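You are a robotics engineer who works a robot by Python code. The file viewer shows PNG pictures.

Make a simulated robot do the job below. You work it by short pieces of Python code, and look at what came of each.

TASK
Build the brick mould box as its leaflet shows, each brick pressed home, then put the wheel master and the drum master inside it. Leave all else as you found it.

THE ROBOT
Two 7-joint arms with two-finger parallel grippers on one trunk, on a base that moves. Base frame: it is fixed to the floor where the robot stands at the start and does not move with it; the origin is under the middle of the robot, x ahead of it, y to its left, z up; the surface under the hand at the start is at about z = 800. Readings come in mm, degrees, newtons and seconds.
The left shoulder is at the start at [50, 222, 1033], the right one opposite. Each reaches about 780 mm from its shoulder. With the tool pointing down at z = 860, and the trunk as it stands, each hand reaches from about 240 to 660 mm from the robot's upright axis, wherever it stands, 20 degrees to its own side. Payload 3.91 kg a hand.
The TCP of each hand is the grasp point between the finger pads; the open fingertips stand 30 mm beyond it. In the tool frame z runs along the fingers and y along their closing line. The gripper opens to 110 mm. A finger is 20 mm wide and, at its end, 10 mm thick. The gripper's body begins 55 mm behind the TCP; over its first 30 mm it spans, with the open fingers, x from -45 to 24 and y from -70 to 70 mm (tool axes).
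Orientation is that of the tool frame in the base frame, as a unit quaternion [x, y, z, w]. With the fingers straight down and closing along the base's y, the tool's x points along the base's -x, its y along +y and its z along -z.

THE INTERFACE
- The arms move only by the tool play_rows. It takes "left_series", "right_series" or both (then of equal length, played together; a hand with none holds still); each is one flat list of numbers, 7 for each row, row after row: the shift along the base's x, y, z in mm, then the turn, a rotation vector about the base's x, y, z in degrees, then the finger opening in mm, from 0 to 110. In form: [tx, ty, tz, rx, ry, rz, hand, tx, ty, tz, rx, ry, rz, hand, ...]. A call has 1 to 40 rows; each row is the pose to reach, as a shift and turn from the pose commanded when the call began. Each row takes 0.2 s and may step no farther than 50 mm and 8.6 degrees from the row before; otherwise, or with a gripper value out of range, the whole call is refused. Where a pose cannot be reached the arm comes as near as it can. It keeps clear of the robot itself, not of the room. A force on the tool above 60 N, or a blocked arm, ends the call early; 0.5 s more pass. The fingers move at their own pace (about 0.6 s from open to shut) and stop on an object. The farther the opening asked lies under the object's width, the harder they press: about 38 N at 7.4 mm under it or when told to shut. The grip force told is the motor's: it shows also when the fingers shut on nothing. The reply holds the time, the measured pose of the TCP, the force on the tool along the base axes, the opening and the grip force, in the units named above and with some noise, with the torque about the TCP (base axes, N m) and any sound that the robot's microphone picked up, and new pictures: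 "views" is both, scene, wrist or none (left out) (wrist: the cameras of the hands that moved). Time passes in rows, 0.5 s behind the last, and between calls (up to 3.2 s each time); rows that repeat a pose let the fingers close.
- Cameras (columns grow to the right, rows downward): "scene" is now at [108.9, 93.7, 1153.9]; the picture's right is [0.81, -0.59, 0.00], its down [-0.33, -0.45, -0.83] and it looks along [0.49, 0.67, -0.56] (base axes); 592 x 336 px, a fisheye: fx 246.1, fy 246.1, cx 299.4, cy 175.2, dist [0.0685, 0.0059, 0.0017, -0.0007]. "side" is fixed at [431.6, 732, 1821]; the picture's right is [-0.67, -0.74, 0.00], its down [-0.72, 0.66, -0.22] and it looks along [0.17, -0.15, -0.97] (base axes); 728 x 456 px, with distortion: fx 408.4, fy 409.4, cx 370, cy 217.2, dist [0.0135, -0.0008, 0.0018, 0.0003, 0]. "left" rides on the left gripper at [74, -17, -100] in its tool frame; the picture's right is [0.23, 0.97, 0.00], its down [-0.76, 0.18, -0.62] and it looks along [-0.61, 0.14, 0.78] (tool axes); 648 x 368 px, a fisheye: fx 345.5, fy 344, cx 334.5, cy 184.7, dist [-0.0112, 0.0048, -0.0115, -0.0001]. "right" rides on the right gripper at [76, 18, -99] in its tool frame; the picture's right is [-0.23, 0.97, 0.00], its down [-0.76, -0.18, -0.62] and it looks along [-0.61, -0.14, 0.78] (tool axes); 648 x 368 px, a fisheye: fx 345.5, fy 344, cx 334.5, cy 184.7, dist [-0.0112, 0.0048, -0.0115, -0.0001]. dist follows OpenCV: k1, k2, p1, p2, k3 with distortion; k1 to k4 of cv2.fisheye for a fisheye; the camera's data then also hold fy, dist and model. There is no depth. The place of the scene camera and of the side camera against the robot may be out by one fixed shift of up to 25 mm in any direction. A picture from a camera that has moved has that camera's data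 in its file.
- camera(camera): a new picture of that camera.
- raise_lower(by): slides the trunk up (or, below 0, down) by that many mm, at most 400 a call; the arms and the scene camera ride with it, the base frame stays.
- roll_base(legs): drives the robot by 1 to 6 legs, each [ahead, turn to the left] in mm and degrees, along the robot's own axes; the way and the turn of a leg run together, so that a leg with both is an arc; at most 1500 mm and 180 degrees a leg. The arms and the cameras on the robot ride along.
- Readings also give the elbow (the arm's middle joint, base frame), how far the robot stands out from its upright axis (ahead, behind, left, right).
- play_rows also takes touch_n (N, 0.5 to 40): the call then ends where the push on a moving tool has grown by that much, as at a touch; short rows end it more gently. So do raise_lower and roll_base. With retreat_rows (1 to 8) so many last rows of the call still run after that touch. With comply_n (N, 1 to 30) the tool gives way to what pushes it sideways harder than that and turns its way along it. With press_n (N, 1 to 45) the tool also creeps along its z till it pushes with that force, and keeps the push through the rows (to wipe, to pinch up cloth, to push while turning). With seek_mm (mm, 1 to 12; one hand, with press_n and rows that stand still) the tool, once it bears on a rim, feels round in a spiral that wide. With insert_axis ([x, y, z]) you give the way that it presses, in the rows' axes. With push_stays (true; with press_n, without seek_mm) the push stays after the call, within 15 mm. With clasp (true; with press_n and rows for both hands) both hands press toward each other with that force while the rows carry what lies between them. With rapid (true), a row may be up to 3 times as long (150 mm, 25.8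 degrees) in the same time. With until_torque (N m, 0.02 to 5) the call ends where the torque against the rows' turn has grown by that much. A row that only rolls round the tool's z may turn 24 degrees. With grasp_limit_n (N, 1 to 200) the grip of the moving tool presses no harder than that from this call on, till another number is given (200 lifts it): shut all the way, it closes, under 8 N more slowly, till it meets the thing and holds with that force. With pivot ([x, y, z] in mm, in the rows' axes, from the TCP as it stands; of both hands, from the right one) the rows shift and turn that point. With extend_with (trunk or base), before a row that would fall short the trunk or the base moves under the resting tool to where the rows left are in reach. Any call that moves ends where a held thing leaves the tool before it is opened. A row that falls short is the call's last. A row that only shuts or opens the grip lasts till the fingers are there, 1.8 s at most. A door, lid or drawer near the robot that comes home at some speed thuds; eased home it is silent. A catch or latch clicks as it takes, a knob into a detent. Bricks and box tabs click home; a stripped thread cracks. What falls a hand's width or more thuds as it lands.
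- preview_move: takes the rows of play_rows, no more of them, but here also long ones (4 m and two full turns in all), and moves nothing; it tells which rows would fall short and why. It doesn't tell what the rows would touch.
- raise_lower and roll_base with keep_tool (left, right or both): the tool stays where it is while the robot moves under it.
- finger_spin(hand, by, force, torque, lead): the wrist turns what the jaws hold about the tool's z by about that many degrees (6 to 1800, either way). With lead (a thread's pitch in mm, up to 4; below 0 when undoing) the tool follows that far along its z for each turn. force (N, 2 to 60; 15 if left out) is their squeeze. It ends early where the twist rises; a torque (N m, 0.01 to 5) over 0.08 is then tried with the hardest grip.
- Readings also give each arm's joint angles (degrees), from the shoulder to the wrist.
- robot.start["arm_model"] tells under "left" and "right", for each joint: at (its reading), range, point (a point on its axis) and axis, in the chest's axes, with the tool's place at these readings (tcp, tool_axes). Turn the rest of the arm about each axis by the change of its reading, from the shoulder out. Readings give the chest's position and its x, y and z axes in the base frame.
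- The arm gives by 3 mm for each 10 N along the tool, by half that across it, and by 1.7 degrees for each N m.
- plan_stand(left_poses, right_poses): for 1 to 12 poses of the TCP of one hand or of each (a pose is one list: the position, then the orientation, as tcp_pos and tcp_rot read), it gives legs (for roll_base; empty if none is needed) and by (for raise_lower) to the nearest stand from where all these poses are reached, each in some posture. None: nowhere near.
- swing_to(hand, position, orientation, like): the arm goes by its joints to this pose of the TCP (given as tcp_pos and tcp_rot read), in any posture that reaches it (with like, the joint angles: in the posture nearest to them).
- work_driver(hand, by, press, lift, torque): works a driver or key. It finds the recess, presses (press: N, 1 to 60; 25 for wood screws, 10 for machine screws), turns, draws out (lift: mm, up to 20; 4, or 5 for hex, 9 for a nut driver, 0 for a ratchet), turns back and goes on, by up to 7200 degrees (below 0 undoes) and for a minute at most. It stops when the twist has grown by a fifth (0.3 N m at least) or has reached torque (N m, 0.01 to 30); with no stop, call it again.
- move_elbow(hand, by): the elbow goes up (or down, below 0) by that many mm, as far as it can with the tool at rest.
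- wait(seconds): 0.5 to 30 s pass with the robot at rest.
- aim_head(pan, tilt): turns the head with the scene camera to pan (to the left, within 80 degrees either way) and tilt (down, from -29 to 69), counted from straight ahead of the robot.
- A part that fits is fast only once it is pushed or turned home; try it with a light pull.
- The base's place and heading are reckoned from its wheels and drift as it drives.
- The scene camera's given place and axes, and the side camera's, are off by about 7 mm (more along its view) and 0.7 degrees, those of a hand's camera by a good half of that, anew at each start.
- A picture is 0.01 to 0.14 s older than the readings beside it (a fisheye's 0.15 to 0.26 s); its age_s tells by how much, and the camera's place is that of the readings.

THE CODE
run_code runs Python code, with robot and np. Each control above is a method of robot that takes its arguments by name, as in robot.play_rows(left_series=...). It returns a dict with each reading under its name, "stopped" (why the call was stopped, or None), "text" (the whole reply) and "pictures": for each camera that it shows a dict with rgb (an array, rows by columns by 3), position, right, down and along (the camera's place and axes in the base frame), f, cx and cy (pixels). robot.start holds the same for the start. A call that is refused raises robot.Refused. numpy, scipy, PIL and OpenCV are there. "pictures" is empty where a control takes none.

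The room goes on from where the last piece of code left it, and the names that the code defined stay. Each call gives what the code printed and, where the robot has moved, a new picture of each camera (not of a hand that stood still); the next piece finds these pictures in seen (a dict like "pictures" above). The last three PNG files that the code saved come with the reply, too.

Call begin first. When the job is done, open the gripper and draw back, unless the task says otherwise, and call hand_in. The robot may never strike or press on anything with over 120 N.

Request:
begin()

```text
The code runs in /workdir/runs/start0.
time: 0.0
left_tcp_pos: [267.1, 302.8, 1034.9]
left_tcp_rot: [0.0, 1.0, 0.0, 0.0]
left_contact_force: [-0.7, -0.2, -0.2]
left_torque: [0.05, -0.01, 0.0]
left_opening: 110.1
left_finger_force: 0.0
left_joint angles: [8.9, 117.4, 22.8, 126.2, -49.0, 96.9, -137.7]
left_elbow: [47.9, 481.1, 1176.7]
right_tcp_pos: [402.1, 23.7, 1019.5]
right_tcp_rot: [0.0, 1.0, 0.001, 0.0]
right_contact_force: [0.8, -0.4, -0.3]
right_torque: [-0.02, 0.0, -0.02]
right_opening: 110.2
right_finger_force: 0.1
right_joint angles: [104.2, 7.0, -73.8, 83.0, -77.4, 109.1, -99.8]
right_elbow: [334.6, -240.8, 1113.1]
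trunk travel left (down, up): [-275.0, 207.0]
robot x, y, heading: [0.3, -2.4, 0.1]
stands out: [448.0, 293.0, 557.0, 303.0]
chest position: [-0.7, 0.3, 1033.5]
chest axes: [[1.0, 0.0, 0.0], [0.0, 1.0, 0.0], [0.0, 0.0, 1.0]]
head pan, tilt: [53.7, 33.7]
at 0 s; pictures: scene, right, left, side
```

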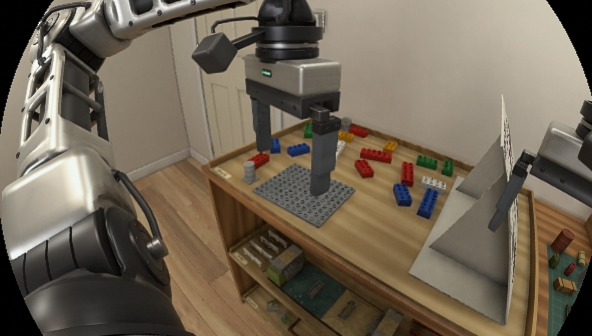

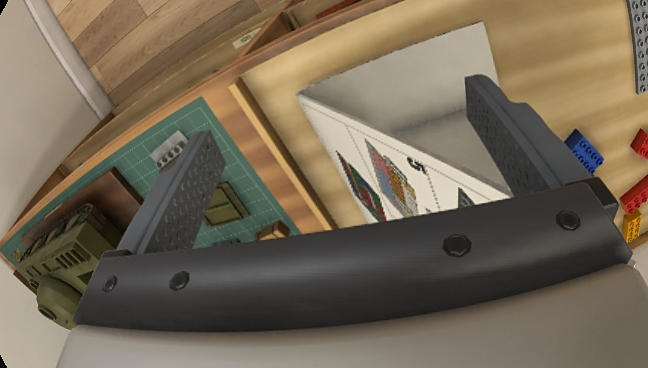

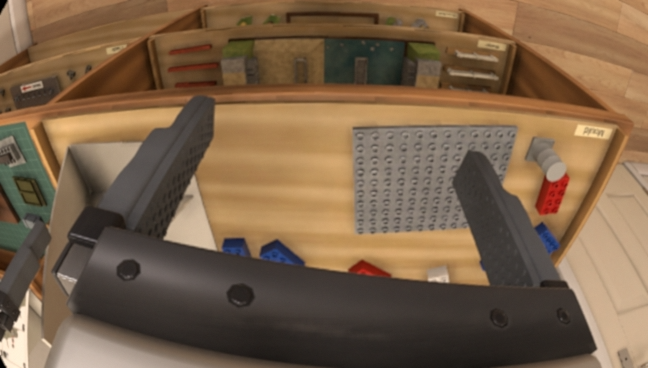

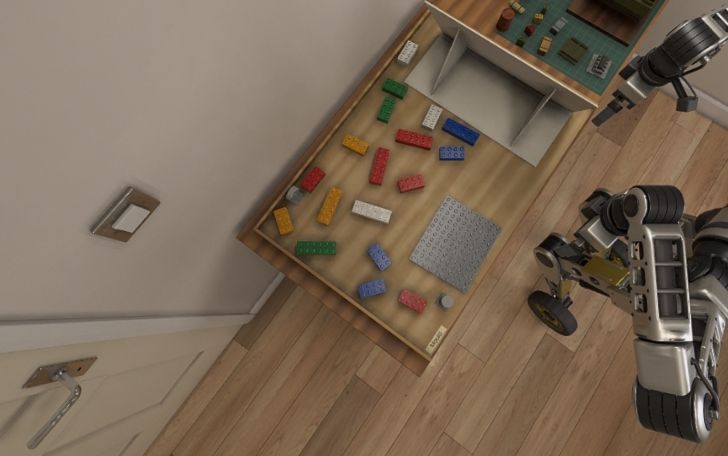

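```python
from PIL import Image
import cv2, json
print(robot.start.keys())
print(robot.start['arm_model'])
for k,p in robot.start['pictures'].items():
    print(k,{a:(b if a!='rgb' else b.shape) for a,b in p.items()})
def save(p,name,s=2,crop=None):
    im=p['rgb'] if isinstance(p,dict) else p
    if crop is not None:
        x0,y0,x1,y1=crop; im=im[y0:y1,x0:x1]
    im=cv2.resize(np.ascontiguousarray(im),None,fx=s,fy=s,interpolation=cv2.INTER_CUBIC)
    Image.fromarray(im).save(name)
P0=robot.start['pictures']
save(P0['side'],'a.png',3,(220,0,680,400))
save(P0['scene'],'b.png',3,(180,80,592,336))
save(P0['right'],'c.png',2)
```

```text
dict_keys(['stopped', 'text', 'time', 'left_tcp_pos', 'left_tcp_rot', 'left_contact_force', 'left_torque', 'left_opening', 'left_finger_force', 'left_joint angles', 'left_elbow', 'right_tcp_pos', 'right_tcp_rot', 'right_contact_force', 'right_torque', 'right_opening', 'right_finger_force', 'right_joint angles', 'right_elbow', 'trunk travel left (down, up)', 'robot x, y, heading', 'stands out', 'chest position', 'chest axes', 'head pan, tilt', 'pictures', 'arm_model'])
{'left': {'at': [8.85, 117.39, 22.77, 126.17, -49.02, 96.91, -137.72], 'range': [[-66.0, 170.0], [-23.0, 147.0], [-147.0, 147.0], [2.0, 144.0], [-164.0, 164.0], [-115.0, 115.0], [-172.0, 172.0]], 'point': [[50.0, 157.8, 0.0], [50.0, 222.2, 0.0], [43.7, 301.5, 40.6], [46.1, 482.9, 144.9], [122.8, 433.6, 169.0], [266.7, 302.9, 192.6], [266.7, 302.9, 137.6]], 'axis': [[0.0, -1.0, 0.0], [0.9881, 0.0, 0.1539], [0.0708, -0.8879, -0.4546], [0.5083, 0.4242, -0.7494], [-0.7346, 0.6677, -0.1204], [0.6726, 0.74, 0.0001], [-0.0001, 0.0, 1.0]], 'slides': [False, False, False, False, False, False, False], 'tcp': [266.7, 302.9, 2.6], 'tool_axes': [[-1.0, -0.0002, -0.0001], [-0.0002, 1.0, 0.0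], [0.0001, 0.0, -1.0]]}, 'right': {'at': [104.25, 7.03, -73.8, 83.03, -77.39, 109.07, -99.85], 'range': [[-66.0, 170.0], [-23.0, 147.0], [-147.0, 147.0], [2.0, 144.0], [-164.0, 164.0], [-115.0, 115.0], [-172.0, 172.0]], 'point': [[50.0, -157.8, 0.0], [50.0, -222.2, 0.0], [135.9, -233.2, 21.8], [337.2, -239.6, 78.7], [371.1, -158.5, 112.9], [402.7, 23.8, 176.9], [402.7, 23.8, 121.9]], 'axis': [[0.0, -1.0, 0.0], [0.2461, 0.0, -0.9692], [0.962, -0.1224, 0.2443], [-0.2694, -0.2768, 0.9224], [0.1617, 0.9312, 0.3267], [-0.9853, 0.171, 0.0002], [-0.0002, 0.0001, -1.0]], 'slides': [False, False, False, False, False, False, False], 'tcp': [402.7, 23.9, -13.1], 'tool_axes': [[-1.0, -0.0001, 0.0002], [-0.0001, 1.0, 0.0001], [-0.0002, 0.0001, -1.0]]}}
scene {'position': array([ 108.9,   93.7, 1153.9]), 'right': array([ 0.8059, -0.592 ,  0.    ]), 'down': array([-0.3289, -0.4477, -0.8315]), 'along': array([ 0.4922,  0.6701, -0.5555]), 'f': 246.1, 'cx': 299.4, 'cy': 175.2, 'fy': 246.1, 'dist': array([ 0.0685,  0.0059,  0.0017, -0.0007]), 'model': 'fisheye', 'age_s': 0.228, 'rgb': (336, 592, 3)}
right {'position': array([ 327.9,   39.7, 1118.6]), 'right': array([0.2288, 0.9735, 0.0012]), 'down': array([ 0.7608, -0.1796,  0.6236]), 'along': array([ 0.6073, -0.1418, -0.7817]), 'f': 345.5, 'cx': 334.5, 'cy': 184.7, 'fy': 344.0, 'dist': array([-0.0112,  0.0048, -0.0115, -0.0001]), 'model': 'fisheye', 'age_s': 0.205, 'rgb': (368, 648, 3)}
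left {'position': array([ 193.1,  284.7, 1134.4]), 'right': array([-2.278e-01,  9.737e-01, -7.000e-04]), 'down': array([0.7616, 0.1787, 0.623 ]), 'along': array([ 0.6067,  0.1414, -0.7823]), 'f': 345.5, 'cx': 334.5, 'cy': 184.7, 'fy': 344.0, 'dist': array([-0.0112,  0.0048, -0.0115, -0.0001]), 'model': 'fisheye', 'age_s': 0.169, 'rgb': (368, 648, 3)}
side {'position': array([ 431.6,  732. , 1821. ]), 'right': array([-0.673 , -0.7396,  0.    ]), 'down': array([-0.721 ,  0.656 , -0.2232]), 'along': array([ 0.1651, -0.1502, -0.9748]), 'f': 408.4, 'cx': 370.0, 'cy': 217.2, 'fy': 409.4, 'dist': array([ 0.0135, -0.0008,  0.0018,  0.0003,  0.    ]), 'model': 'radial', 'age_s': 0.042, 'rgb': (456, 728, 3)}
at 0 s; pictures: a.png, b.png, c.png
```

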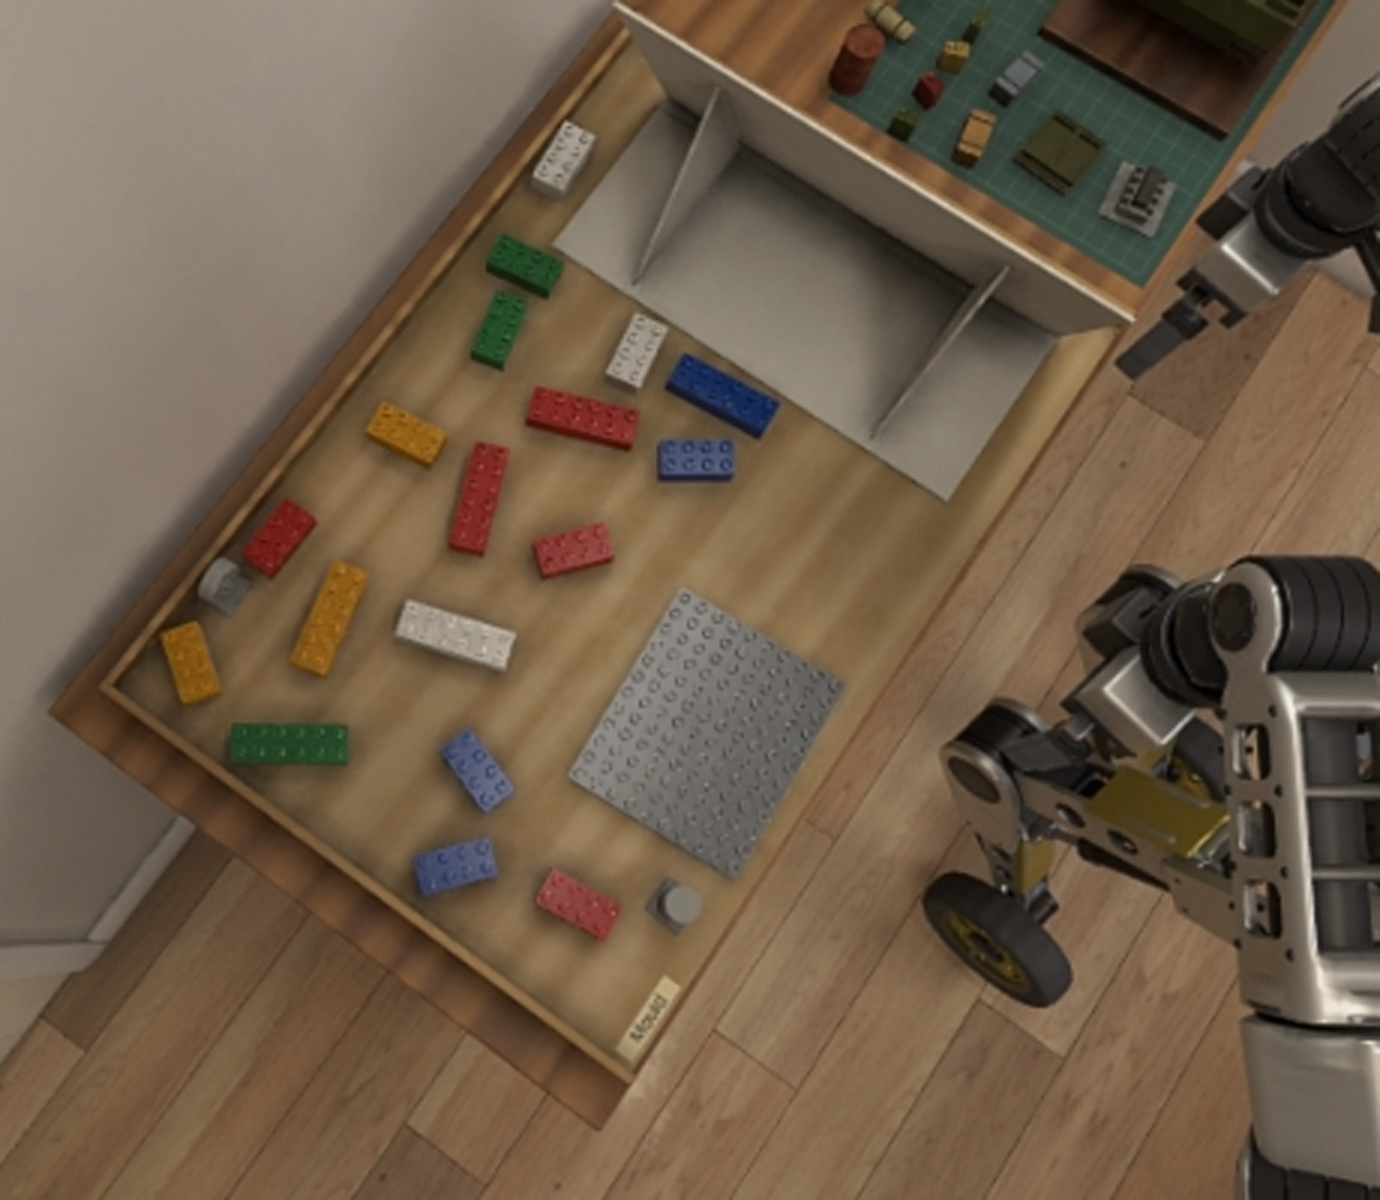

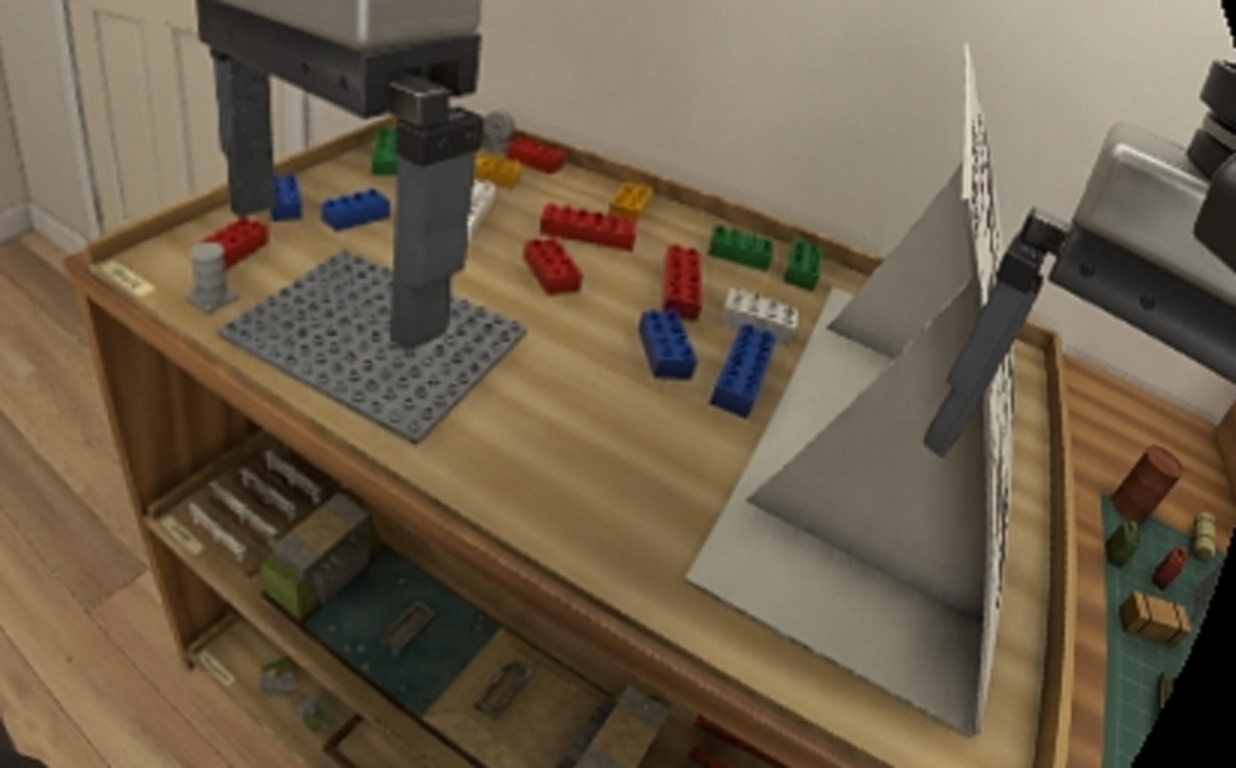

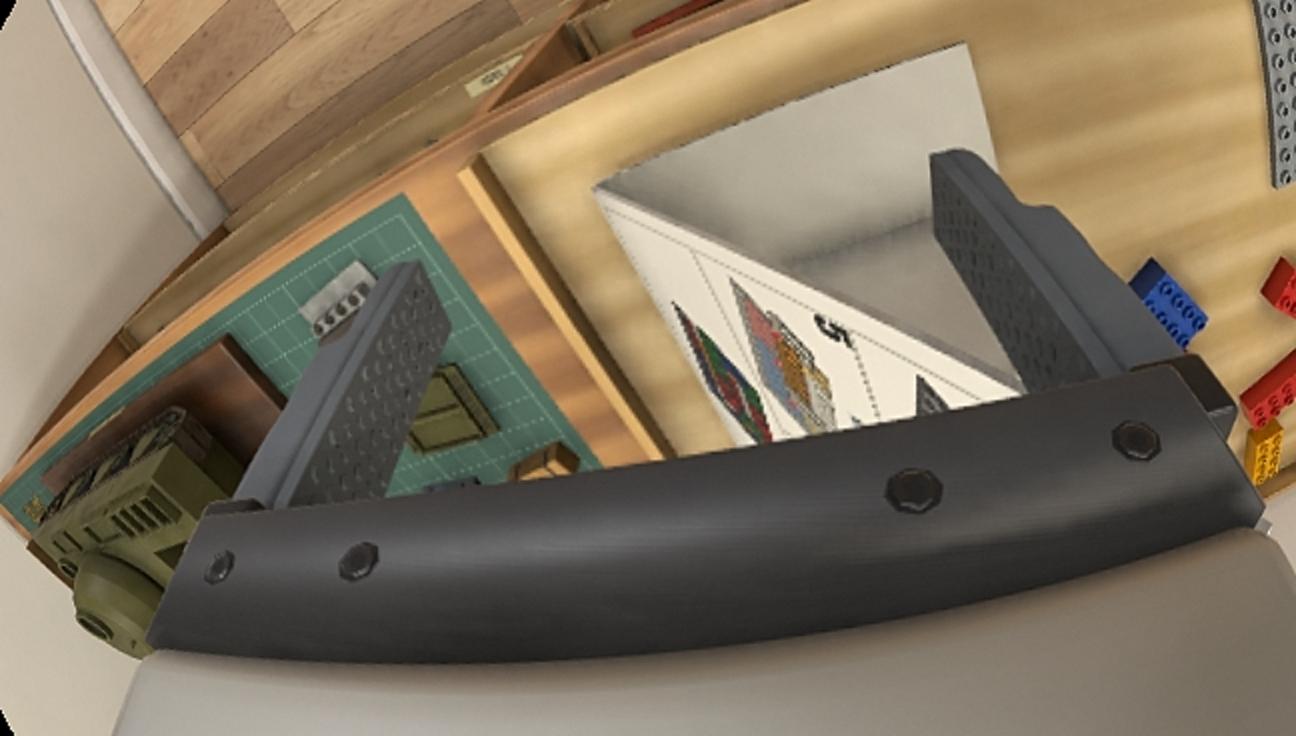

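```python
from scipy.spatial.transform import Rotation as Rot
def Kof(p): return np.array([[p['f'],0,p['cx']],[0,p['fy'],p['cy']],[0,0,1.]])
def Rof(p): return np.stack([p['right'],p['down'],p['along']],1)
def ray(p,uv):
    uv=np.array(uv,float).reshape(-1,2)
    if p['model']=='fisheye':
        x=(uv[:,0]-p['cx'])/p['f']; y=(uv[:,1]-p['cy'])/p['fy']
        td=np.hypot(x,y); t=td.copy(); k=p['dist']
        for i in range(20):
            t2=t*t
            f=t*(1+k[0]*t2+k[1]*t2**2+k[2]*t2**3+k[3]*t2**4)-td
            df=1+3*k[0]*t2+5*k[1]*t2**2+7*k[2]*t2**3+9*k[3]*t2**4
            t=t-f/df
        s=np.sin(t)/np.maximum(td,1e-9)
        d=np.stack([x*s,y*s,np.cos(t)],1)
    else:
        n=cv2.undistortPoints(uv.reshape(-1,1,2),Kof(p),np.array(p['dist'],float)).reshape(-1,2)
        d=np.c_[n,np.ones(len(n))]; d/=np.linalg.norm(d,axis=1)[:,None]
    return d@Rof(p).T
def proj(p,X):
    X=np.array(X,float).reshape(-1,3)
    c=(X-p['position'])@Rof(p)
    if p['model']=='fisheye':
        r=np.hypot(c[:,0],c[:,1]); t=np.arctan2(r,c[:,2]); k=p['dist']; t2=t*t
        td=t*(1+k[0]*t2+k[1]*t2**2+k[2]*t2**3+k[3]*t2**4)
        s=td/np.maximum(r,1e-9)
        return np.stack([p['cx']+p['f']*c[:,0]*s,p['cy']+p['fy']*c[:,1]*s],1)
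    return cv2.projectPoints(c,np.zeros(3),np.zeros(3),Kof(p),np.array(p['dist'],float))[0].reshape(-1,2)
def onz(p,uv,z):
    d=ray(p,uv); t=(z-p['position'][2])/d[:,2]
    return p['position']+d*t[:,None]
def tri(obs):
    A=np.zeros((3,3));b=np.zeros(3)
    for p,uv in obs:
        d=ray(p,uv)[0]; M=np.eye(3)-np.outer(d,d); A+=M; b+=M@p['position']
    X=np.linalg.solve(A,b)
    return X,[np.round(proj(p,X)[0]-uv,1) for p,uv in obs]
np.set_printoptions(precision=1,suppress=True,linewidth=160)
S=P0['side'];C=P0['scene']
s=lambda u,v:(220+u/3,v/3)
c=lambda u,v:(180+u/3,80+v/3)
print('plate',tri([(S,s(845,686)),(C,c(415,440))]))
print('plate',tri([(S,s(738,880)),(C,c(221,330))]))
print('plate',tri([(S,s(569,775)),(C,c(345,252))]))
print('plate',tri([(S,s(683,588)),(C,c(526,330))]))
print('stand foot',tri([(S,s(947,499)),(C,c(688,578))]))
print('stand foot',tri([(S,s(555,243)),(C,c(832,289))]))
print('stand foot',tri([(S,s(1057,337)),(C,c(977,735))]))
print('stand top far',tri([(S,s(615,5)),(C,c(966,45))]))
for z in (1000,1050): print(onz(S,[s(1135,321),s(615,5)],z))
print(onz(S,[s(600,1128),s(50,712),s(630,1080),s(103,686),s(1145,290)],800))
```

```text
plate (array([351.8, 349.4, 796.5]), [array([0.4, 2.5]), array([ 3.1, -0.4])])
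plate (array([300.2, 531. , 800.7]), [array([0.7, 1.9]), array([ 2. , -0.2])])
plate (array([454.5, 574.9, 796.9]), [array([0.5, 2.4]), array([ 2.1, -0.3])])
plate (array([505.8, 390.8, 794.7]), [array([0.1, 2.7]), array([ 2.8, -0.5])])
stand foot (array([408.3, 161.2, 792.6]), [array([-0.4,  2.5]), array([ 3.7, -0.5])])
stand foot (array([823.7, 246.3, 787.9]), [array([-1. ,  3.7]), array([ 3.2, -0.8])])
stand foot (array([448.9, -29.7, 788.4]), [array([-1.1,  2.1]), array([ 3.5, -0.3])])
stand top far (array([ 834.8,  206.8, 1052.7]), [array([-1.4,  3. ]), array([ 2.3, -1. ])])
[[ 417.5   69.6 1000. ]
 [ 866.2  162.7 1000. ]]
[[ 418.3  110.  1050. ]
 [ 839.7  197.4 1050. ]]
[[ 243.6  744.5  800. ]
 [ 793.4  859.4  800. ]
 [ 253.2  702.3  800. ]
 [ 780.7  812.5  800. ]
 [ 428.2 -121.9  800. ]]
at 0 s; pictures: none, as the robot has not moved
```

```python
last=dict(robot.start)
CMD={h:[np.array(last[h+'_tcp_pos'],float),Rot.from_quat(last[h+'_tcp_rot']),110.] for h in('left','right')}
def upd(r):
    global last
    last=r
    return r
def sync(h,r=None):
    r=r or last
    CMD[h][0]=np.array(r[h+'_tcp_pos'],float); CMD[h][1]=Rot.from_quat(r[h+'_tcp_rot'])
def mkrows(h,wps,step=40,astep=7.5,hold=0):
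    p0,R0,o0=CMD[h]; rows=[]; pp,RR,oo=p0,R0,o0
    for w in wps:
        p=pp if w[0] is None else np.array(w[0],float); R=RR if w[1] is None else w[1]; o=oo if w[2] is None else w[2]
        st=w[3] if len(w)>3 else step
        rv=(R*RR.inv()).as_rotvec()
        n=int(max(1,np.ceil(np.linalg.norm(p-pp)/st),np.ceil(np.degrees(np.linalg.norm(rv))/astep)))
        for i in range(1,n+1):
            t=i/n
            Ri=Rot.from_rotvec(rv*t)*RR
            rows.append((pp+(p-pp)*t,Ri,o))
        pp,RR,oo=p,R,o
    rows+= [rows[-1]]*hold
    return rows
def flat(h,rows):
    p0,R0,_=CMD[h]; out=[]
    for p,R,o in rows: out+=list(p-p0)+list(np.degrees((R*R0.inv()).as_rotvec()))+[float(o)]
    return [float(x) for x in out]
def brief(h,r=None):
    r=r or last
    R=Rot.from_quat(r[h+'_tcp_rot'])
    print(h,'t',r['time'],'pos',r[h+'_tcp_pos'],'rot err',np.degrees((R*CMD[h][1].inv()).as_rotvec()).round(1),'F',r[h+'_contact_force'],'T',r[h+'_torque'],'open',r[h+'_opening'],r[h+'_finger_force'],'stop',r['stopped'])
def go(h,wps,step=40,astep=7.5,hold=0,quiet=False,**kw):
    rows=mkrows(h,wps,step,astep,hold)
    while rows:
        ch,rows=rows[:40],rows[40:]
        r=upd(robot.play_rows(**{h+'_series':flat(h,ch)},**kw))
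        CMD[h]=[ch[-1][0].copy(),ch[-1][1],ch[-1][2]]
        if r['stopped']:
            sync(h); break
    if not quiet: brief(h)
    return r
def prev(h,wps):
    rows=mkrows(h,wps,150,25)
    r=robot.preview_move(**{h+'_series':flat(h,rows[:40])})
    print(r['text']); return r
def cam(name):
    return robot.camera(camera=name)['pictures'][name]
def Rdown(yaw=0):
    return Rot.from_euler('z',yaw,degrees=True)*Rot.from_quat([0,1,0,0])
CAMT={'left':np.array([74,-17,-100.]),'right':np.array([76,18,-99.])}
def camR(h):
    p=robot.start['pictures'][h]; R=Rot.from_quat(robot.start[h+'_tcp_rot'])
    return R.inv().as_matrix()@Rof(p)
def lookpose(h,cpos,T,up,row=110):
    d=np.array(T,float)-cpos; d/=np.linalg.norm(d)
    rt=np.cross(d,up); rt/=np.linalg.norm(rt); dn=np.cross(d,rt)
    Rc=np.stack([rt,dn,d],1)@Rot.from_euler('x',-(184.7-row)/344).as_matrix()
    Rt=Rot.from_matrix(Rc@camR(h).T)
    return np.array(cpos)-Rt.apply(CAMT[h]),Rt
r=go('right',[([330,10,1030],None,None),([330,-180,1080],None,None)])
print(r['text'])
ctr=np.array([640,90,920.]); n=np.array([0.173,-0.85,0.5])
for up in ([0,0,-1],[0,0,1]):
    p,R=lookpose('right',ctr+n*380,ctr,np.array(up,float))
    print(p,R.as_matrix().round(2).tolist())
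    prev('right',[(p,R,None)])
```

```text
right t 1.9 pos [329.3, -179.5, 1079.8] rot err [ 0.  -0.   0.2] F [0.2, -0.5, -0.8] T [-0.04, 0.01, -0.01] open 110.2 0.0 stop None
time: 1.9
left_tcp_pos: [267.1, 302.9, 1034.9]
left_tcp_rot: [0.0, 1.0, 0.0, 0.0]
left_contact_force: [-0.2, -0.7, -0.5]
left_torque: [0.0, -0.01, -0.02]
left_opening: 110.1
left_finger_force: 0.2
left_joint angles: [8.9, 117.3, 22.7, 126.3, -49.1, 96.8, -137.7]
left_elbow: [47.9, 481.1, 1176.7]
right_tcp_pos: [329.3, -179.5, 1079.8]
right_tcp_rot: [-0.002, 1.0, 0.001, 0.0]
right_contact_force: [0.2, -0.5, -0.8]
right_torque: [-0.04, 0.01, -0.01]
right_opening: 110.2
right_finger_force: 0.0
right_joint angles: [129.6, 47.4, -89.3, 110.3, -53.1, 107.3, -111.1]
right_elbow: [218.0, -429.5, 1170.8]
right joints allow a turn about the tool's z of: [310.0, -60.0]
trunk travel left (down, up): [-275.0, 207.0]
robot x, y, heading: [0.3, -2.4, 0.1]
stands out: [374.0, 293.0, 557.0, 487.0]
chest position: [0.7, 0.1, 1033.7]
chest axes: [[1.0, 0.0001, -0.0001], [-0.0001, 1.0, -0.0002], [0.0001, 0.0002, 1.0]]
head pan, tilt: [53.7, 33.7]
[ 681.9 -115.4 1071.3] [[0.39, -0.92, -0.11], [-0.75, -0.38, 0.55], [-0.54, -0.13, -0.83]]
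right hand would fall short: row 3, 4, 5 (row 3: joint 7 at its end (1 is at the shoulder); short by 65.0 mm and 22.0 degrees; no clear posture reaches the last pose from here; it does with the base 200.0 mm ahead and 0.0 to the left; with extend_with the robot looks for a place from which the rows are in reach)
[ 687.  -141.3 1025.5] [[-0.24, 0.95, -0.2], [0.02, 0.21, 0.98], [0.97, 0.23, -0.07]]
right hand would fall short: row 4, 5 (row 4: joint 6 at its end (1 is at the shoulder); short by 72.0 mm and 20.0 degrees; no clear posture reaches the last pose from here; it does with the base 200.0 mm ahead and 0.0 to the left; with extend_with the robot looks for a place from which the rows are in reach)
at 2 s; pictures: scene, right, side
```

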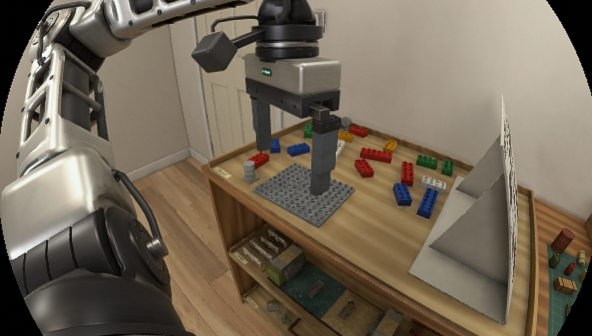

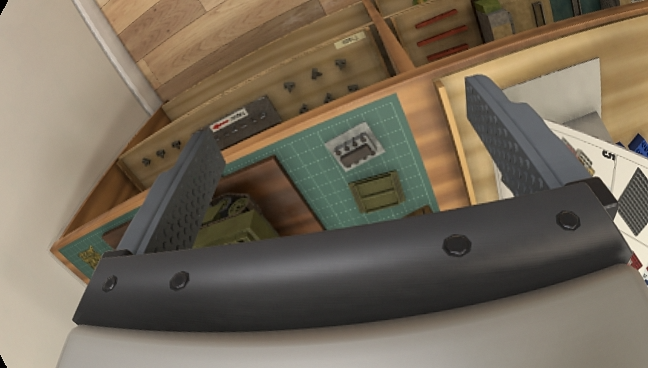

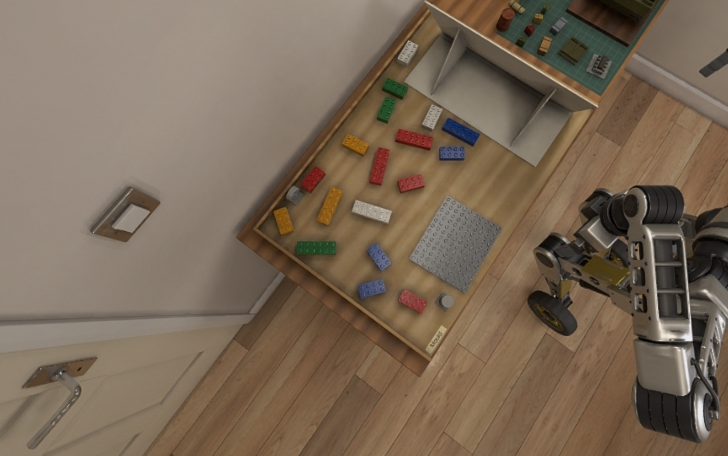

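```python
from scipy.optimize import least_squares
AM=robot.start['arm_model']
def fk(h,q,chest=None):
    m=AM[h]; R=np.eye(3); t=np.zeros(3); pts=[]
    for i in range(7):
        a=np.array(m['axis'][i]); a=a/np.linalg.norm(a); p=np.array(m['point'][i])
        pts.append(R@p+t)
        Ri=Rot.from_rotvec(a*np.radians(q[i]-m['at'][i])).as_matrix()
        t=t+R@(p-Ri@p); R=R@Ri
    P=R@np.array(m['tcp'])+t; Rt=R@np.array(m['tool_axes']).T
    if chest is None: chest=(np.array(last['chest position']),np.array(last['chest axes']).T)
    c,A=chest
    return A@P+c,Rot.from_matrix(A@Rt),np.array(pts)@A.T+c
def ik(h,p,R,q0=None,chest=None,marg=3):
    q0=np.array(last[h+'_joint angles'] if q0 is None else q0,float)
    rg=np.array(AM[h]['range']); lo,hi=rg[:,0]+marg,rg[:,1]-marg
    def f(q):
        P,Rq,_=fk(h,q,chest)
        return np.r_[P-p,(Rq*R.inv()).as_rotvec()*300,(q-q0)*0.01]
    s=least_squares(f,np.clip(q0,lo+.1,hi-.1),bounds=(lo,hi),max_nfev=60)
    return s.x,np.linalg.norm(s.fun[:6])
print(fk('right',last['right_joint angles'])[0])
for cpos in ([600,-220,1150],[550,-230,1130],[620,-170,1100]):
  for ang in range(0,360,30):
    d=ctr-np.array(cpos);d/=np.linalg.norm(d)
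    up=Rot.from_rotvec(d*np.radians(ang)).apply([0,0,1.])
    p,R=lookpose('right',np.array(cpos,float),ctr,up)
    q,e=ik('right',p,R)
    if e<10: print(cpos,ang,p,q,round(e,1))
```

```text
[ 329.4 -179.8 1079.2]
[600, -220, 1150] 0 [ 610.6 -137.  1055.6] [ 91.8  34.8 -80.1  49.9 -20.3  70.3 -89.5] 0.0
[600, -220, 1150] 30 [ 597.8 -133.3 1058.5] [100.7  45.7 -94.5  73.1 -17.6  45.6 -58.1] 0.0
[600, -220, 1150] 60 [ 589.  -126.3 1066.3] [ 119.2   45.9 -115.3   84.7  -20.7   30.8  -19.1] 0.0
[550, -230, 1130] 0 [ 574.3 -143.2 1041.8] [ 90.2  49.8 -84.8  76.7 -14.   48.7 -90.8] 0.0
[550, -230, 1130] 30 [ 562.1 -137.8 1044.8] [ 103.3   56.1 -100.7   93.4  -13.3   26.3  -59.2] 0.0
[550, -230, 1130] 60 [ 554.2 -130.2 1053. ] [ 127.4   52.1 -125.2  102.3  -25.    12.4   -9.5] 0.1
[550, -230, 1130] 300 [ 598.3 -142.7 1052.9] [  95.1   17.   -71.8   15.2  -33.2  102.7 -146.7] 0.0
[550, -230, 1130] 330 [ 587.6 -145.  1044.8] [  88.1   37.6  -76.    53.8  -21.2   73.9 -116. ] 0.0
[620, -170, 1100] 0 [ 626.6  -83.8 1008.2] [ 85.7  24.4 -76.4  40.4 -22.1  71.4 -95.5] 0.0
[620, -170, 1100] 30 [ 613.6  -80.8 1011.1] [ 91.9  37.4 -90.5  67.8 -16.6  43.7 -64.5] 0.0
[620, -170, 1100] 60 [ 604.3  -74.5 1019.1] [ 110.2   38.8 -112.8   81.1  -13.3   26.   -29.3] 0.0
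at 2 s; pictures: none, as the robot has not moved
```

```python
p,R=lookpose('right',np.array([600,-220,1150.]),ctr,np.array([0,0,1.]))
r=prev('right',[(p,R,None)])
if 'short' not in r['text']:
    r=go('right',[(p,R,None)],hold=2)
    print(r['right_joint angles'],r['right_elbow'])
    L1=cam('right'); save(L1,'a.png',2.5)
```

```text
every row is in reach
right t 5.6 pos [612.0, -138.7, 1056.5] rot err [-0.1 -0.1 -0. ] F [-0.4, 0.6, -0.6] T [0.02, -0.02, 0.0] open 110.2 0.1 stop None
[93.3, 34.5, -83.7, 48.9, -17.2, 70.2, -90.9] [305.8, -373.2, 1048.8]
at 6 s; pictures: scene, right, side, a.png
```

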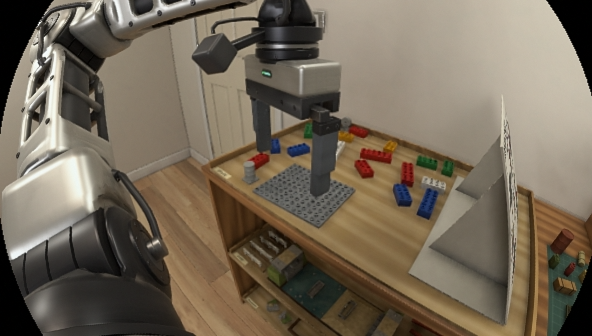

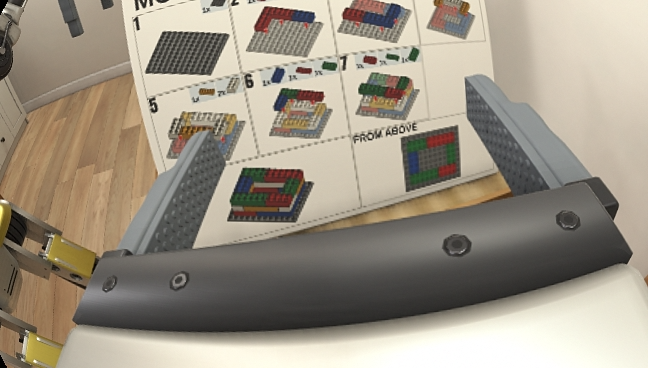

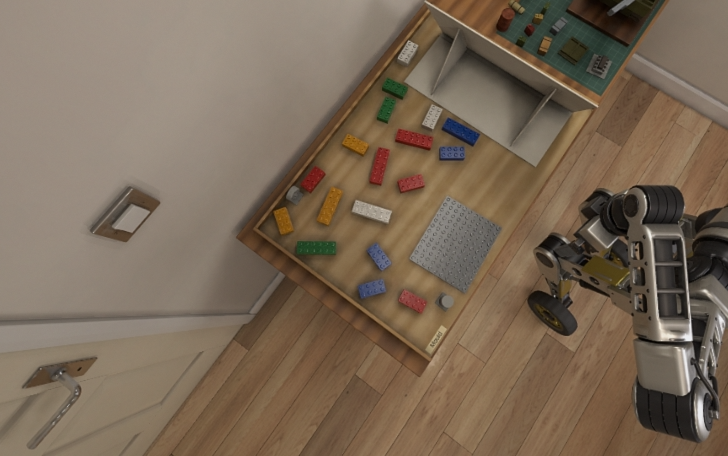

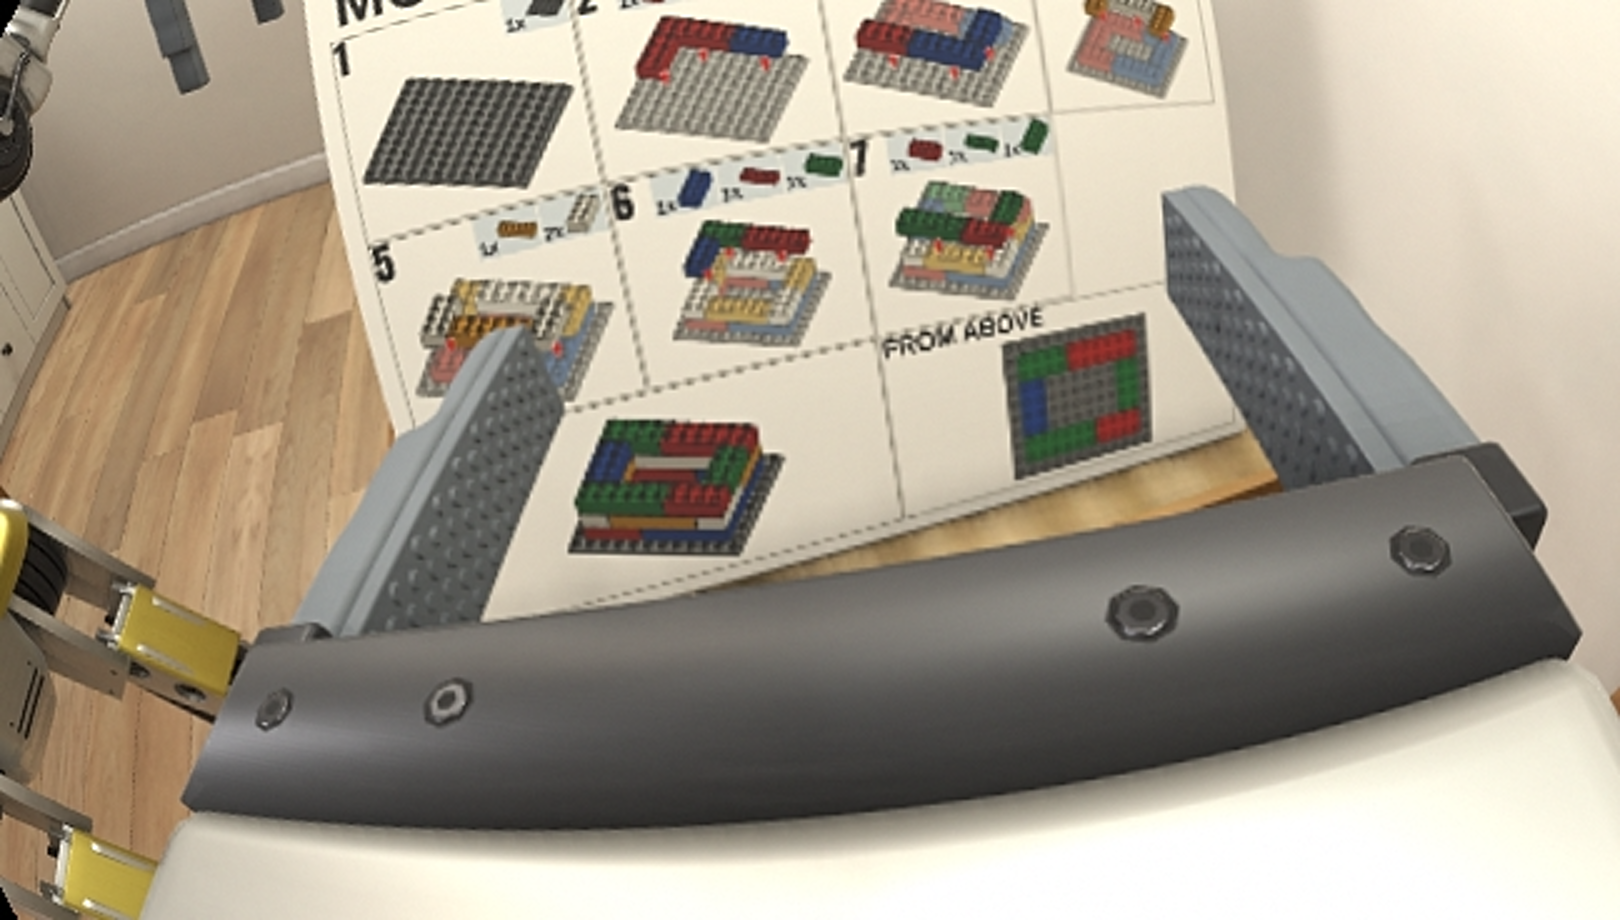

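```python
p,R=lookpose('right',np.array([600,-170,1190.]),np.array([630,125,985.]),np.array([0,0,1.]))
r=prev('right',[(p,R,None)])
if 'short' not in r['text']:
    r=go('right',[(p,R,None)],hold=2)
    L2=cam('right'); save(L2,'a.png',2.5)
```

```text
every row is in reach
right t 6.7 pos [608.7, -84.3, 1095.7] rot err [0.  0.  0.2] F [0.6, 0.8, -0.3] T [-0.02, -0.02, 0.0] open 110.2 0.1 stop None
at 7 s; pictures: scene, right, side, a.png
```

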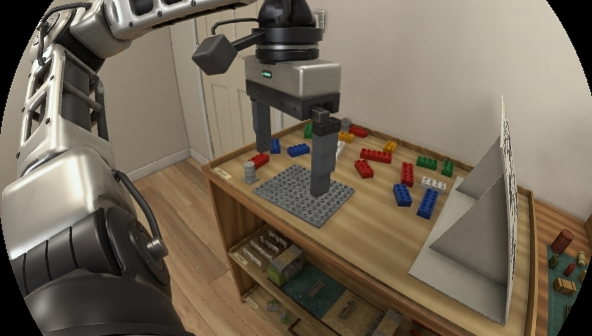

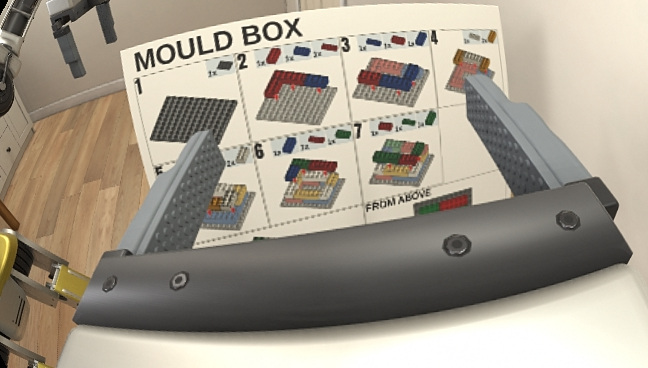

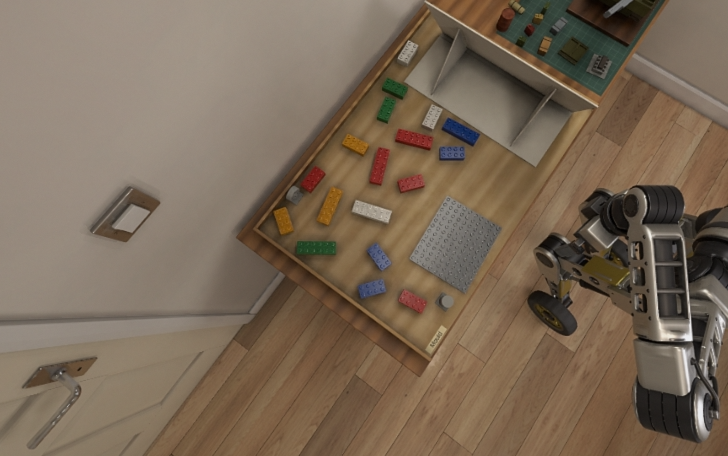

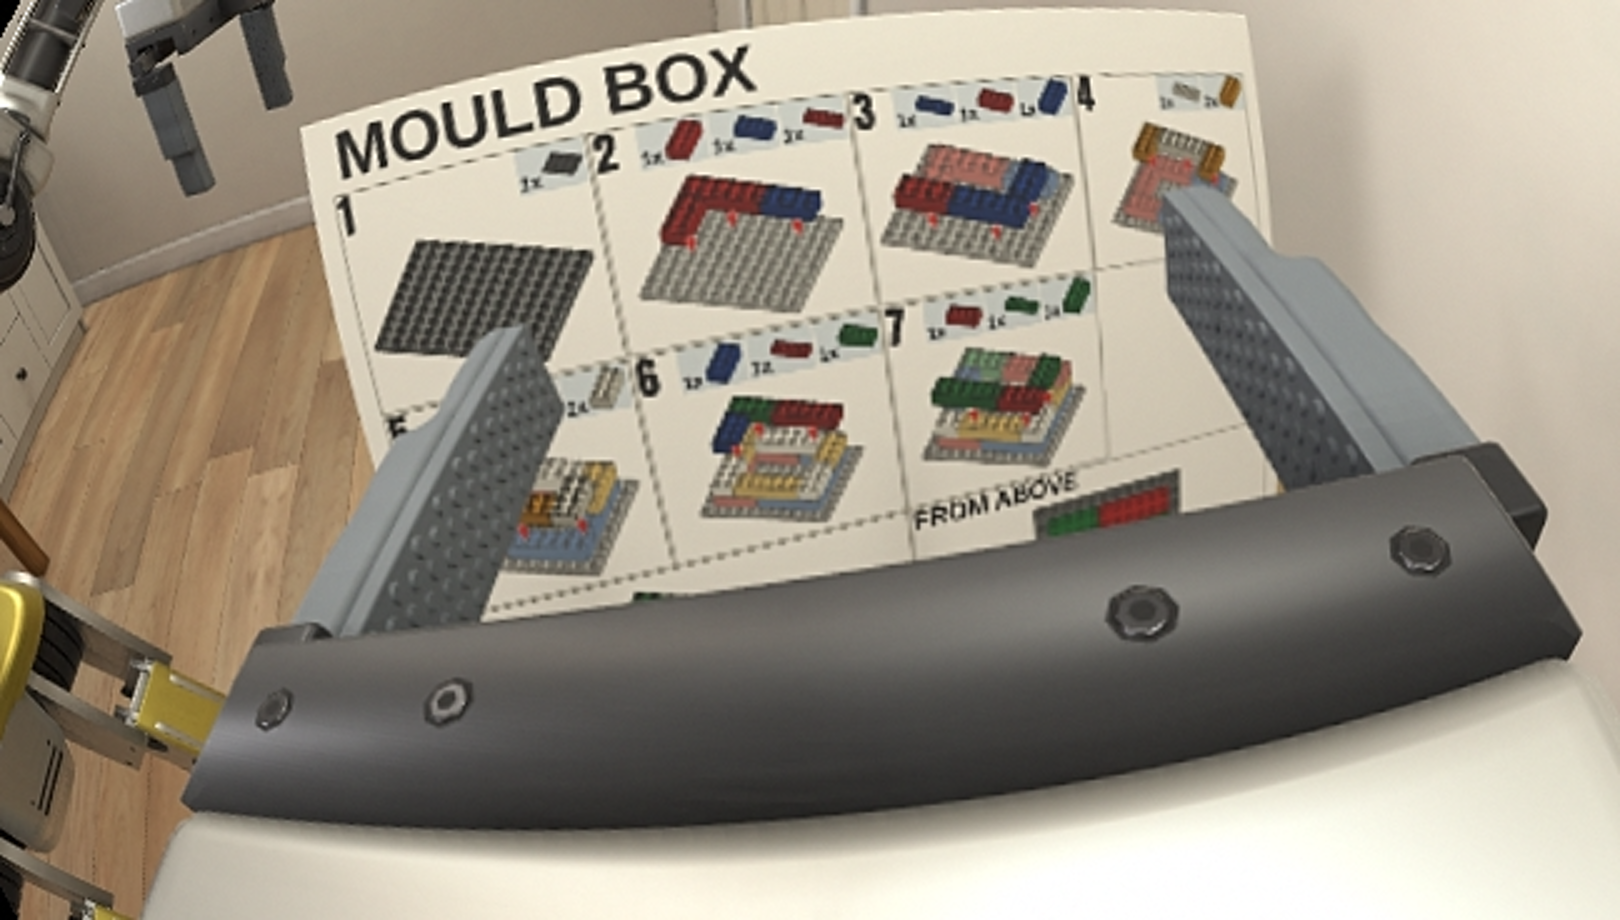

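```python
f=lambda u,v:(u/2.5-0.3,v/2.5-0.3)
prs=[((333,43),(337,196)),((1052,113),(1095,269)),((647,390),(677,567)),((1143,314),(1177,470)),((371,245),(387,415)),((1073,297),(1110,457)),((875,340),(908,515))]
XX=[]
for a,b in prs:
    X,e=tri([(L1,f(*a)),(L2,f(*b))]); XX.append(X); print(X,e)
XX=np.array(XX); c0=XX.mean(0); nn=np.linalg.svd(XX-c0)[2][2]; nn*=np.sign(nn[2]); print(c0,nn.round(3).tolist(),(XX-c0)@nn)
def onplane(p,uv,c0,nn):
    d=ray(p,uv); t=((c0-p['position'])@nn)/(d@nn); return p['position']+d*t[:,None]
print(onplane(L2,[f(301,128),f(1246,14)],c0,nn)); print(onplane(L1,[f(1240,432)],c0,nn))
```

```text
[ 442.5  102.3 1057.1] [array([-0.9, -0.3]), array([0.9, 0.4])]
[744.1 127.1 980.6] [array([-1.1, -0.2]), array([1.1, 0.3])]
[555.8  36.6 909.8] [array([-0.2, -0.2]), array([0.2, 0.2])]
[793.2  83.4 891.2] [array([-1. , -0.3]), array([1. , 0.3])]
[451.3  61.6 982.2] [array([-0.7, -0.2]), array([0.7, 0.2])]
[753.8  85.1 902.6] [array([-0.5, -0.3]), array([0.5, 0.3])]
[651.9  54.4 910.3] [array([-0.5, -0.2]), array([0.5, 0.3])]
[627.5  78.6 947.7] [0.201, -0.825, 0.528] [ 1.   0.8  0.2 -0.4 -3.1 -3.8  5.2]
[[ 427.6  116.5 1082.9]
 [ 843.2  216.3 1080.7]]
[[865.7  56.9 823. ]]
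at 7 s; pictures: none, as the robot has not moved
```

```python
BO=np.array([427.6,116.5,1082.9]); bu=np.array([843.2,216.3,1082.9])-BO; bu/=np.linalg.norm(bu)
bn=nn-bu*(nn@bu); bn/=np.linalg.norm(bn); bv=np.cross(bu,bn)  # down the sheet
print(bu*100,bv*100,bn*100)
def B(u,v): return BO+bu*u+bv*v
def rect(p,u0,v0,u1,v1,s=6):
    U,V=np.meshgrid(np.arange(u0,u1,1/s),np.arange(v0,v1,1/s))
    X=BO+U.reshape(-1,1)*bu+V.reshape(-1,1)*bv
    uv=proj(p,X).reshape(U.shape+(2,)).astype(np.float32)
    return cv2.remap(p['rgb'],uv[...,0],uv[...,1],cv2.INTER_CUBIC)
Image.fromarray(np.vstack([rect(L2,-10,-10,440,130,3),rect(L1,-10,130,440,310,3)])).save('a.png')
hp=np.array([[x,y,z] for x in(-10,10) for y in(-70,70) for z in(30,)]+[[x,y,z] for x in(-45,24) for y in(-70,70) for z in(-55,-120)])
def plan_look(u,v,dist=200):
    best=None
    for du in (0,-30,-60,-90):
      for dv in (0,-30,-60):
        for ang in (0,10,20,-10):
            T=B(u,v); cp=T+bn*dist+bu*du+bv*dv
            d=T-cp; d/=np.linalg.norm(d)
            p,R=lookpose('right',cp,T,Rot.from_rotvec(d*np.radians(ang)).apply([0,0,1.]),row=115)
            H=p+R.apply(hp); cl=((H-BO)@bn).min(); zmin=H[:,2].min()
            if cl<35 or zmin<905: continue
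            q,e=ik('right',p,R,marg=8)
            if e<1 and q[3]>20: return p,R,q,cl,zmin,du,dv,ang
for uv in [(160,75),(265,75),(365,75),(60,165),(160,165),(265,165),(110,250),(310,250)]:
    o=plan_look(*uv); print(uv,None if o is None else (o[0],o[2:]))
```

```text
[97.2 23.3  0. ] [ 12.3 -51.3 -84.9] [ 19.8 -82.6  52.8]
(160, 75) (array([ 602.2,   38.5, 1039.9]), (array([ 91.3,   9.5, -85.1,  34.3, -11.6,  70.4, -79.8]), np.float64(37.86801126574365), np.float64(996.6227389531991), 0, 0, 20))
(265, 75) None
(365, 75) None
(60, 165) (array([524.4, -29.9, 962.1]), (array([  80.4,   29.7,  -83.2,   62.8,  -12.8,   70.7, -103.7]), np.float64(37.86801126574366), np.float64(907.2081879123373), 0, 0, 0))
(160, 165) (array([613.3,  -7.7, 963.4]), (array([ 83.9,   9.9, -84.6,  25.5, -12.1,  78.6, -88.7]), np.float64(37.86801126574363), np.float64(920.1909449050452), 0, 0, 20))
(265, 165) None
(110, 250) None
(310, 250) None
at 7 s; pictures: a.png
```

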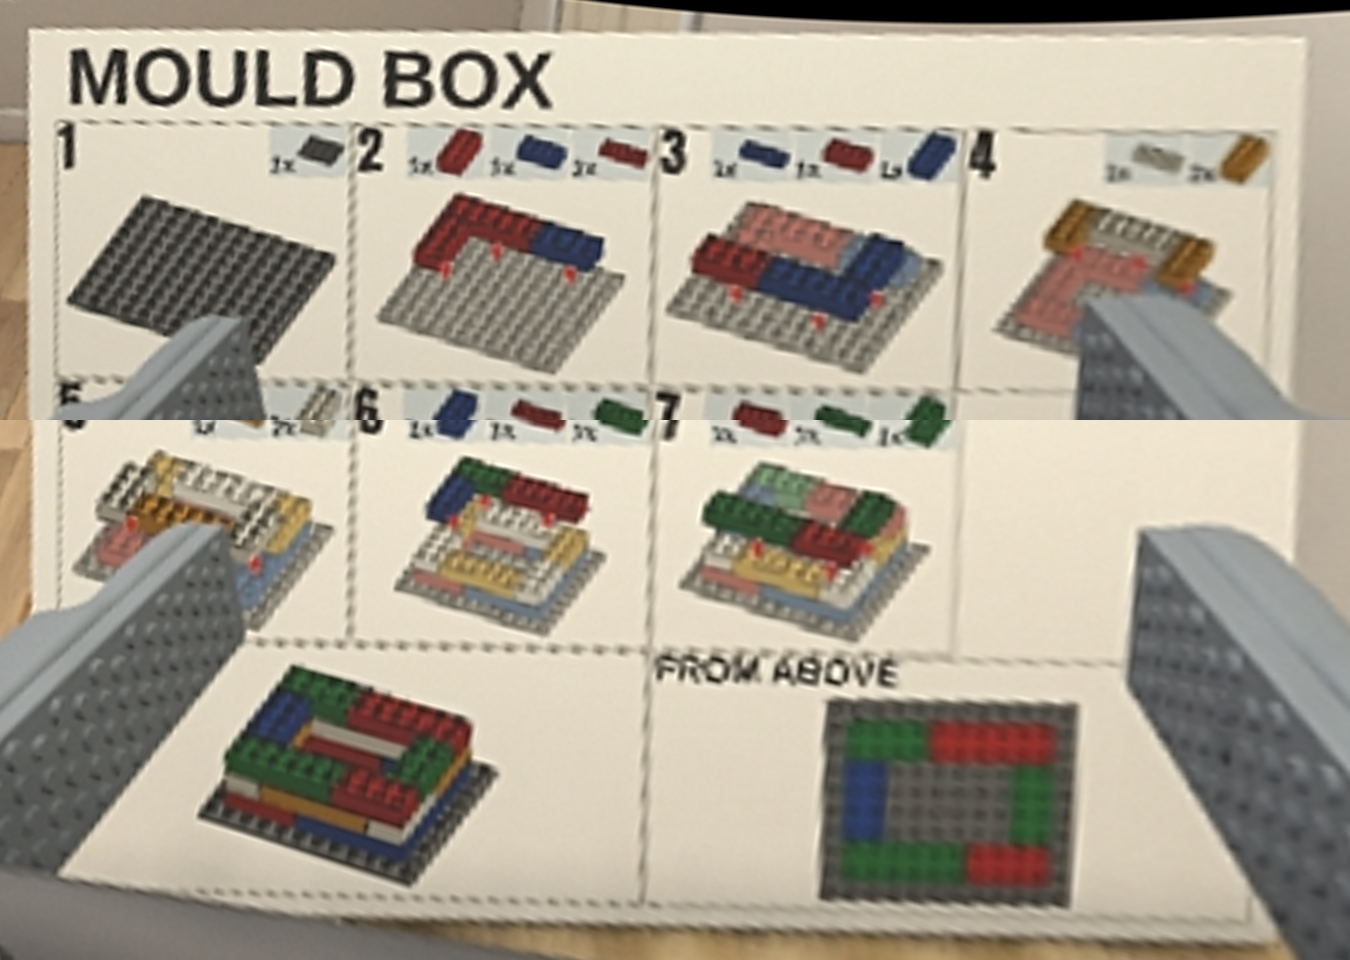

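```python
def look2(cp_uv,T_uv,dist,ang):
    cp=B(*cp_uv)+bn*dist; T=B(*T_uv); d=T-cp; d/=np.linalg.norm(d)
    p,R=lookpose('right',cp,T,Rot.from_rotvec(d*np.radians(ang)).apply([0,0,1.]),row=115)
    H=p+R.apply(hp); cl=((H-BO)@bn).min(); zmin=H[:,2].min()
    q,e=ik('right',p,R,marg=5)
    print(p,'clear',round(cl),'zmin',round(zmin),q,round(e,1))
    assert cl>35 and zmin>905 and e<2
    r=go('right',[(p,R,None)],hold=2,step=25)
    return cam('right')
L3=look2((180,70),(205,80),215,20)
L4=look2((190,60),(300,80),215,20)
L5=look2((150,140),(200,165),215,20)
L6=look2((80,150),(90,170),215,10)
Image.fromarray(np.hstack([rect(L3,100,25,310,120,5),rect(L4,305,25,420,120,5)])).save('a.png')
Image.fromarray(np.hstack([rect(L6,0,115,110,210,5),rect(L5,105,115,315,210,5)])).save('b.png')
```

```text
[ 636.9   33.  1048.2] clear 46 zmin 1008 [ 93.4   5.8 -86.1  25.6 -13.7  67.8 -77.7] 0.0
right t 8.6 pos [637.6, 34.2, 1048.0] rot err [-0.  -0.1  0.1] F [0.3, 1.0, -0.1] T [-0.02, -0.02, 0.0] open 110.2 0.0 stop None
[ 684.4   42.  1059.4] clear 37 zmin 1017 [ 95.5  12.2 -91.2  45.4 -16.6  30.4 -66.6] 0.0
right t 10.1 pos [684.1, 40.9, 1061.0] rot err [ 0.2 -0.1  0.1] F [0.8, 0.0, -0.4] T [0.02, -0.06, 0.0] open 110.2 0.1 stop None
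[629.2 -13.3 984.1] clear 41 zmin 948 [ 88.2  23.7 -89.8  53.7 -15.4  48.6 -78.6] 0.0
right t 11.6 pos [630.4, -14.1, 984.5] rot err [ 0.4 -0.   0.1] F [0.1, -0.2, -0.4] T [0.0, 0.0, 0.0] open 110.2 0.0 stop None
[547.4 -37.5 975. ] clear 52 zmin 935 [ 84.2  32.1 -85.1  64.8 -16.7  63.4 -90.4] 0.0
right t 13.0 pos [547.1, -37.7, 975.2] rot err [ 0.1 -0.1  0.2] F [0.0, 0.4, 0.3] T [0.01, -0.01, -0.02] open 110.2 0.0 stop None
at 13 s; pictures: scene, right, side, a.png, b.png
```

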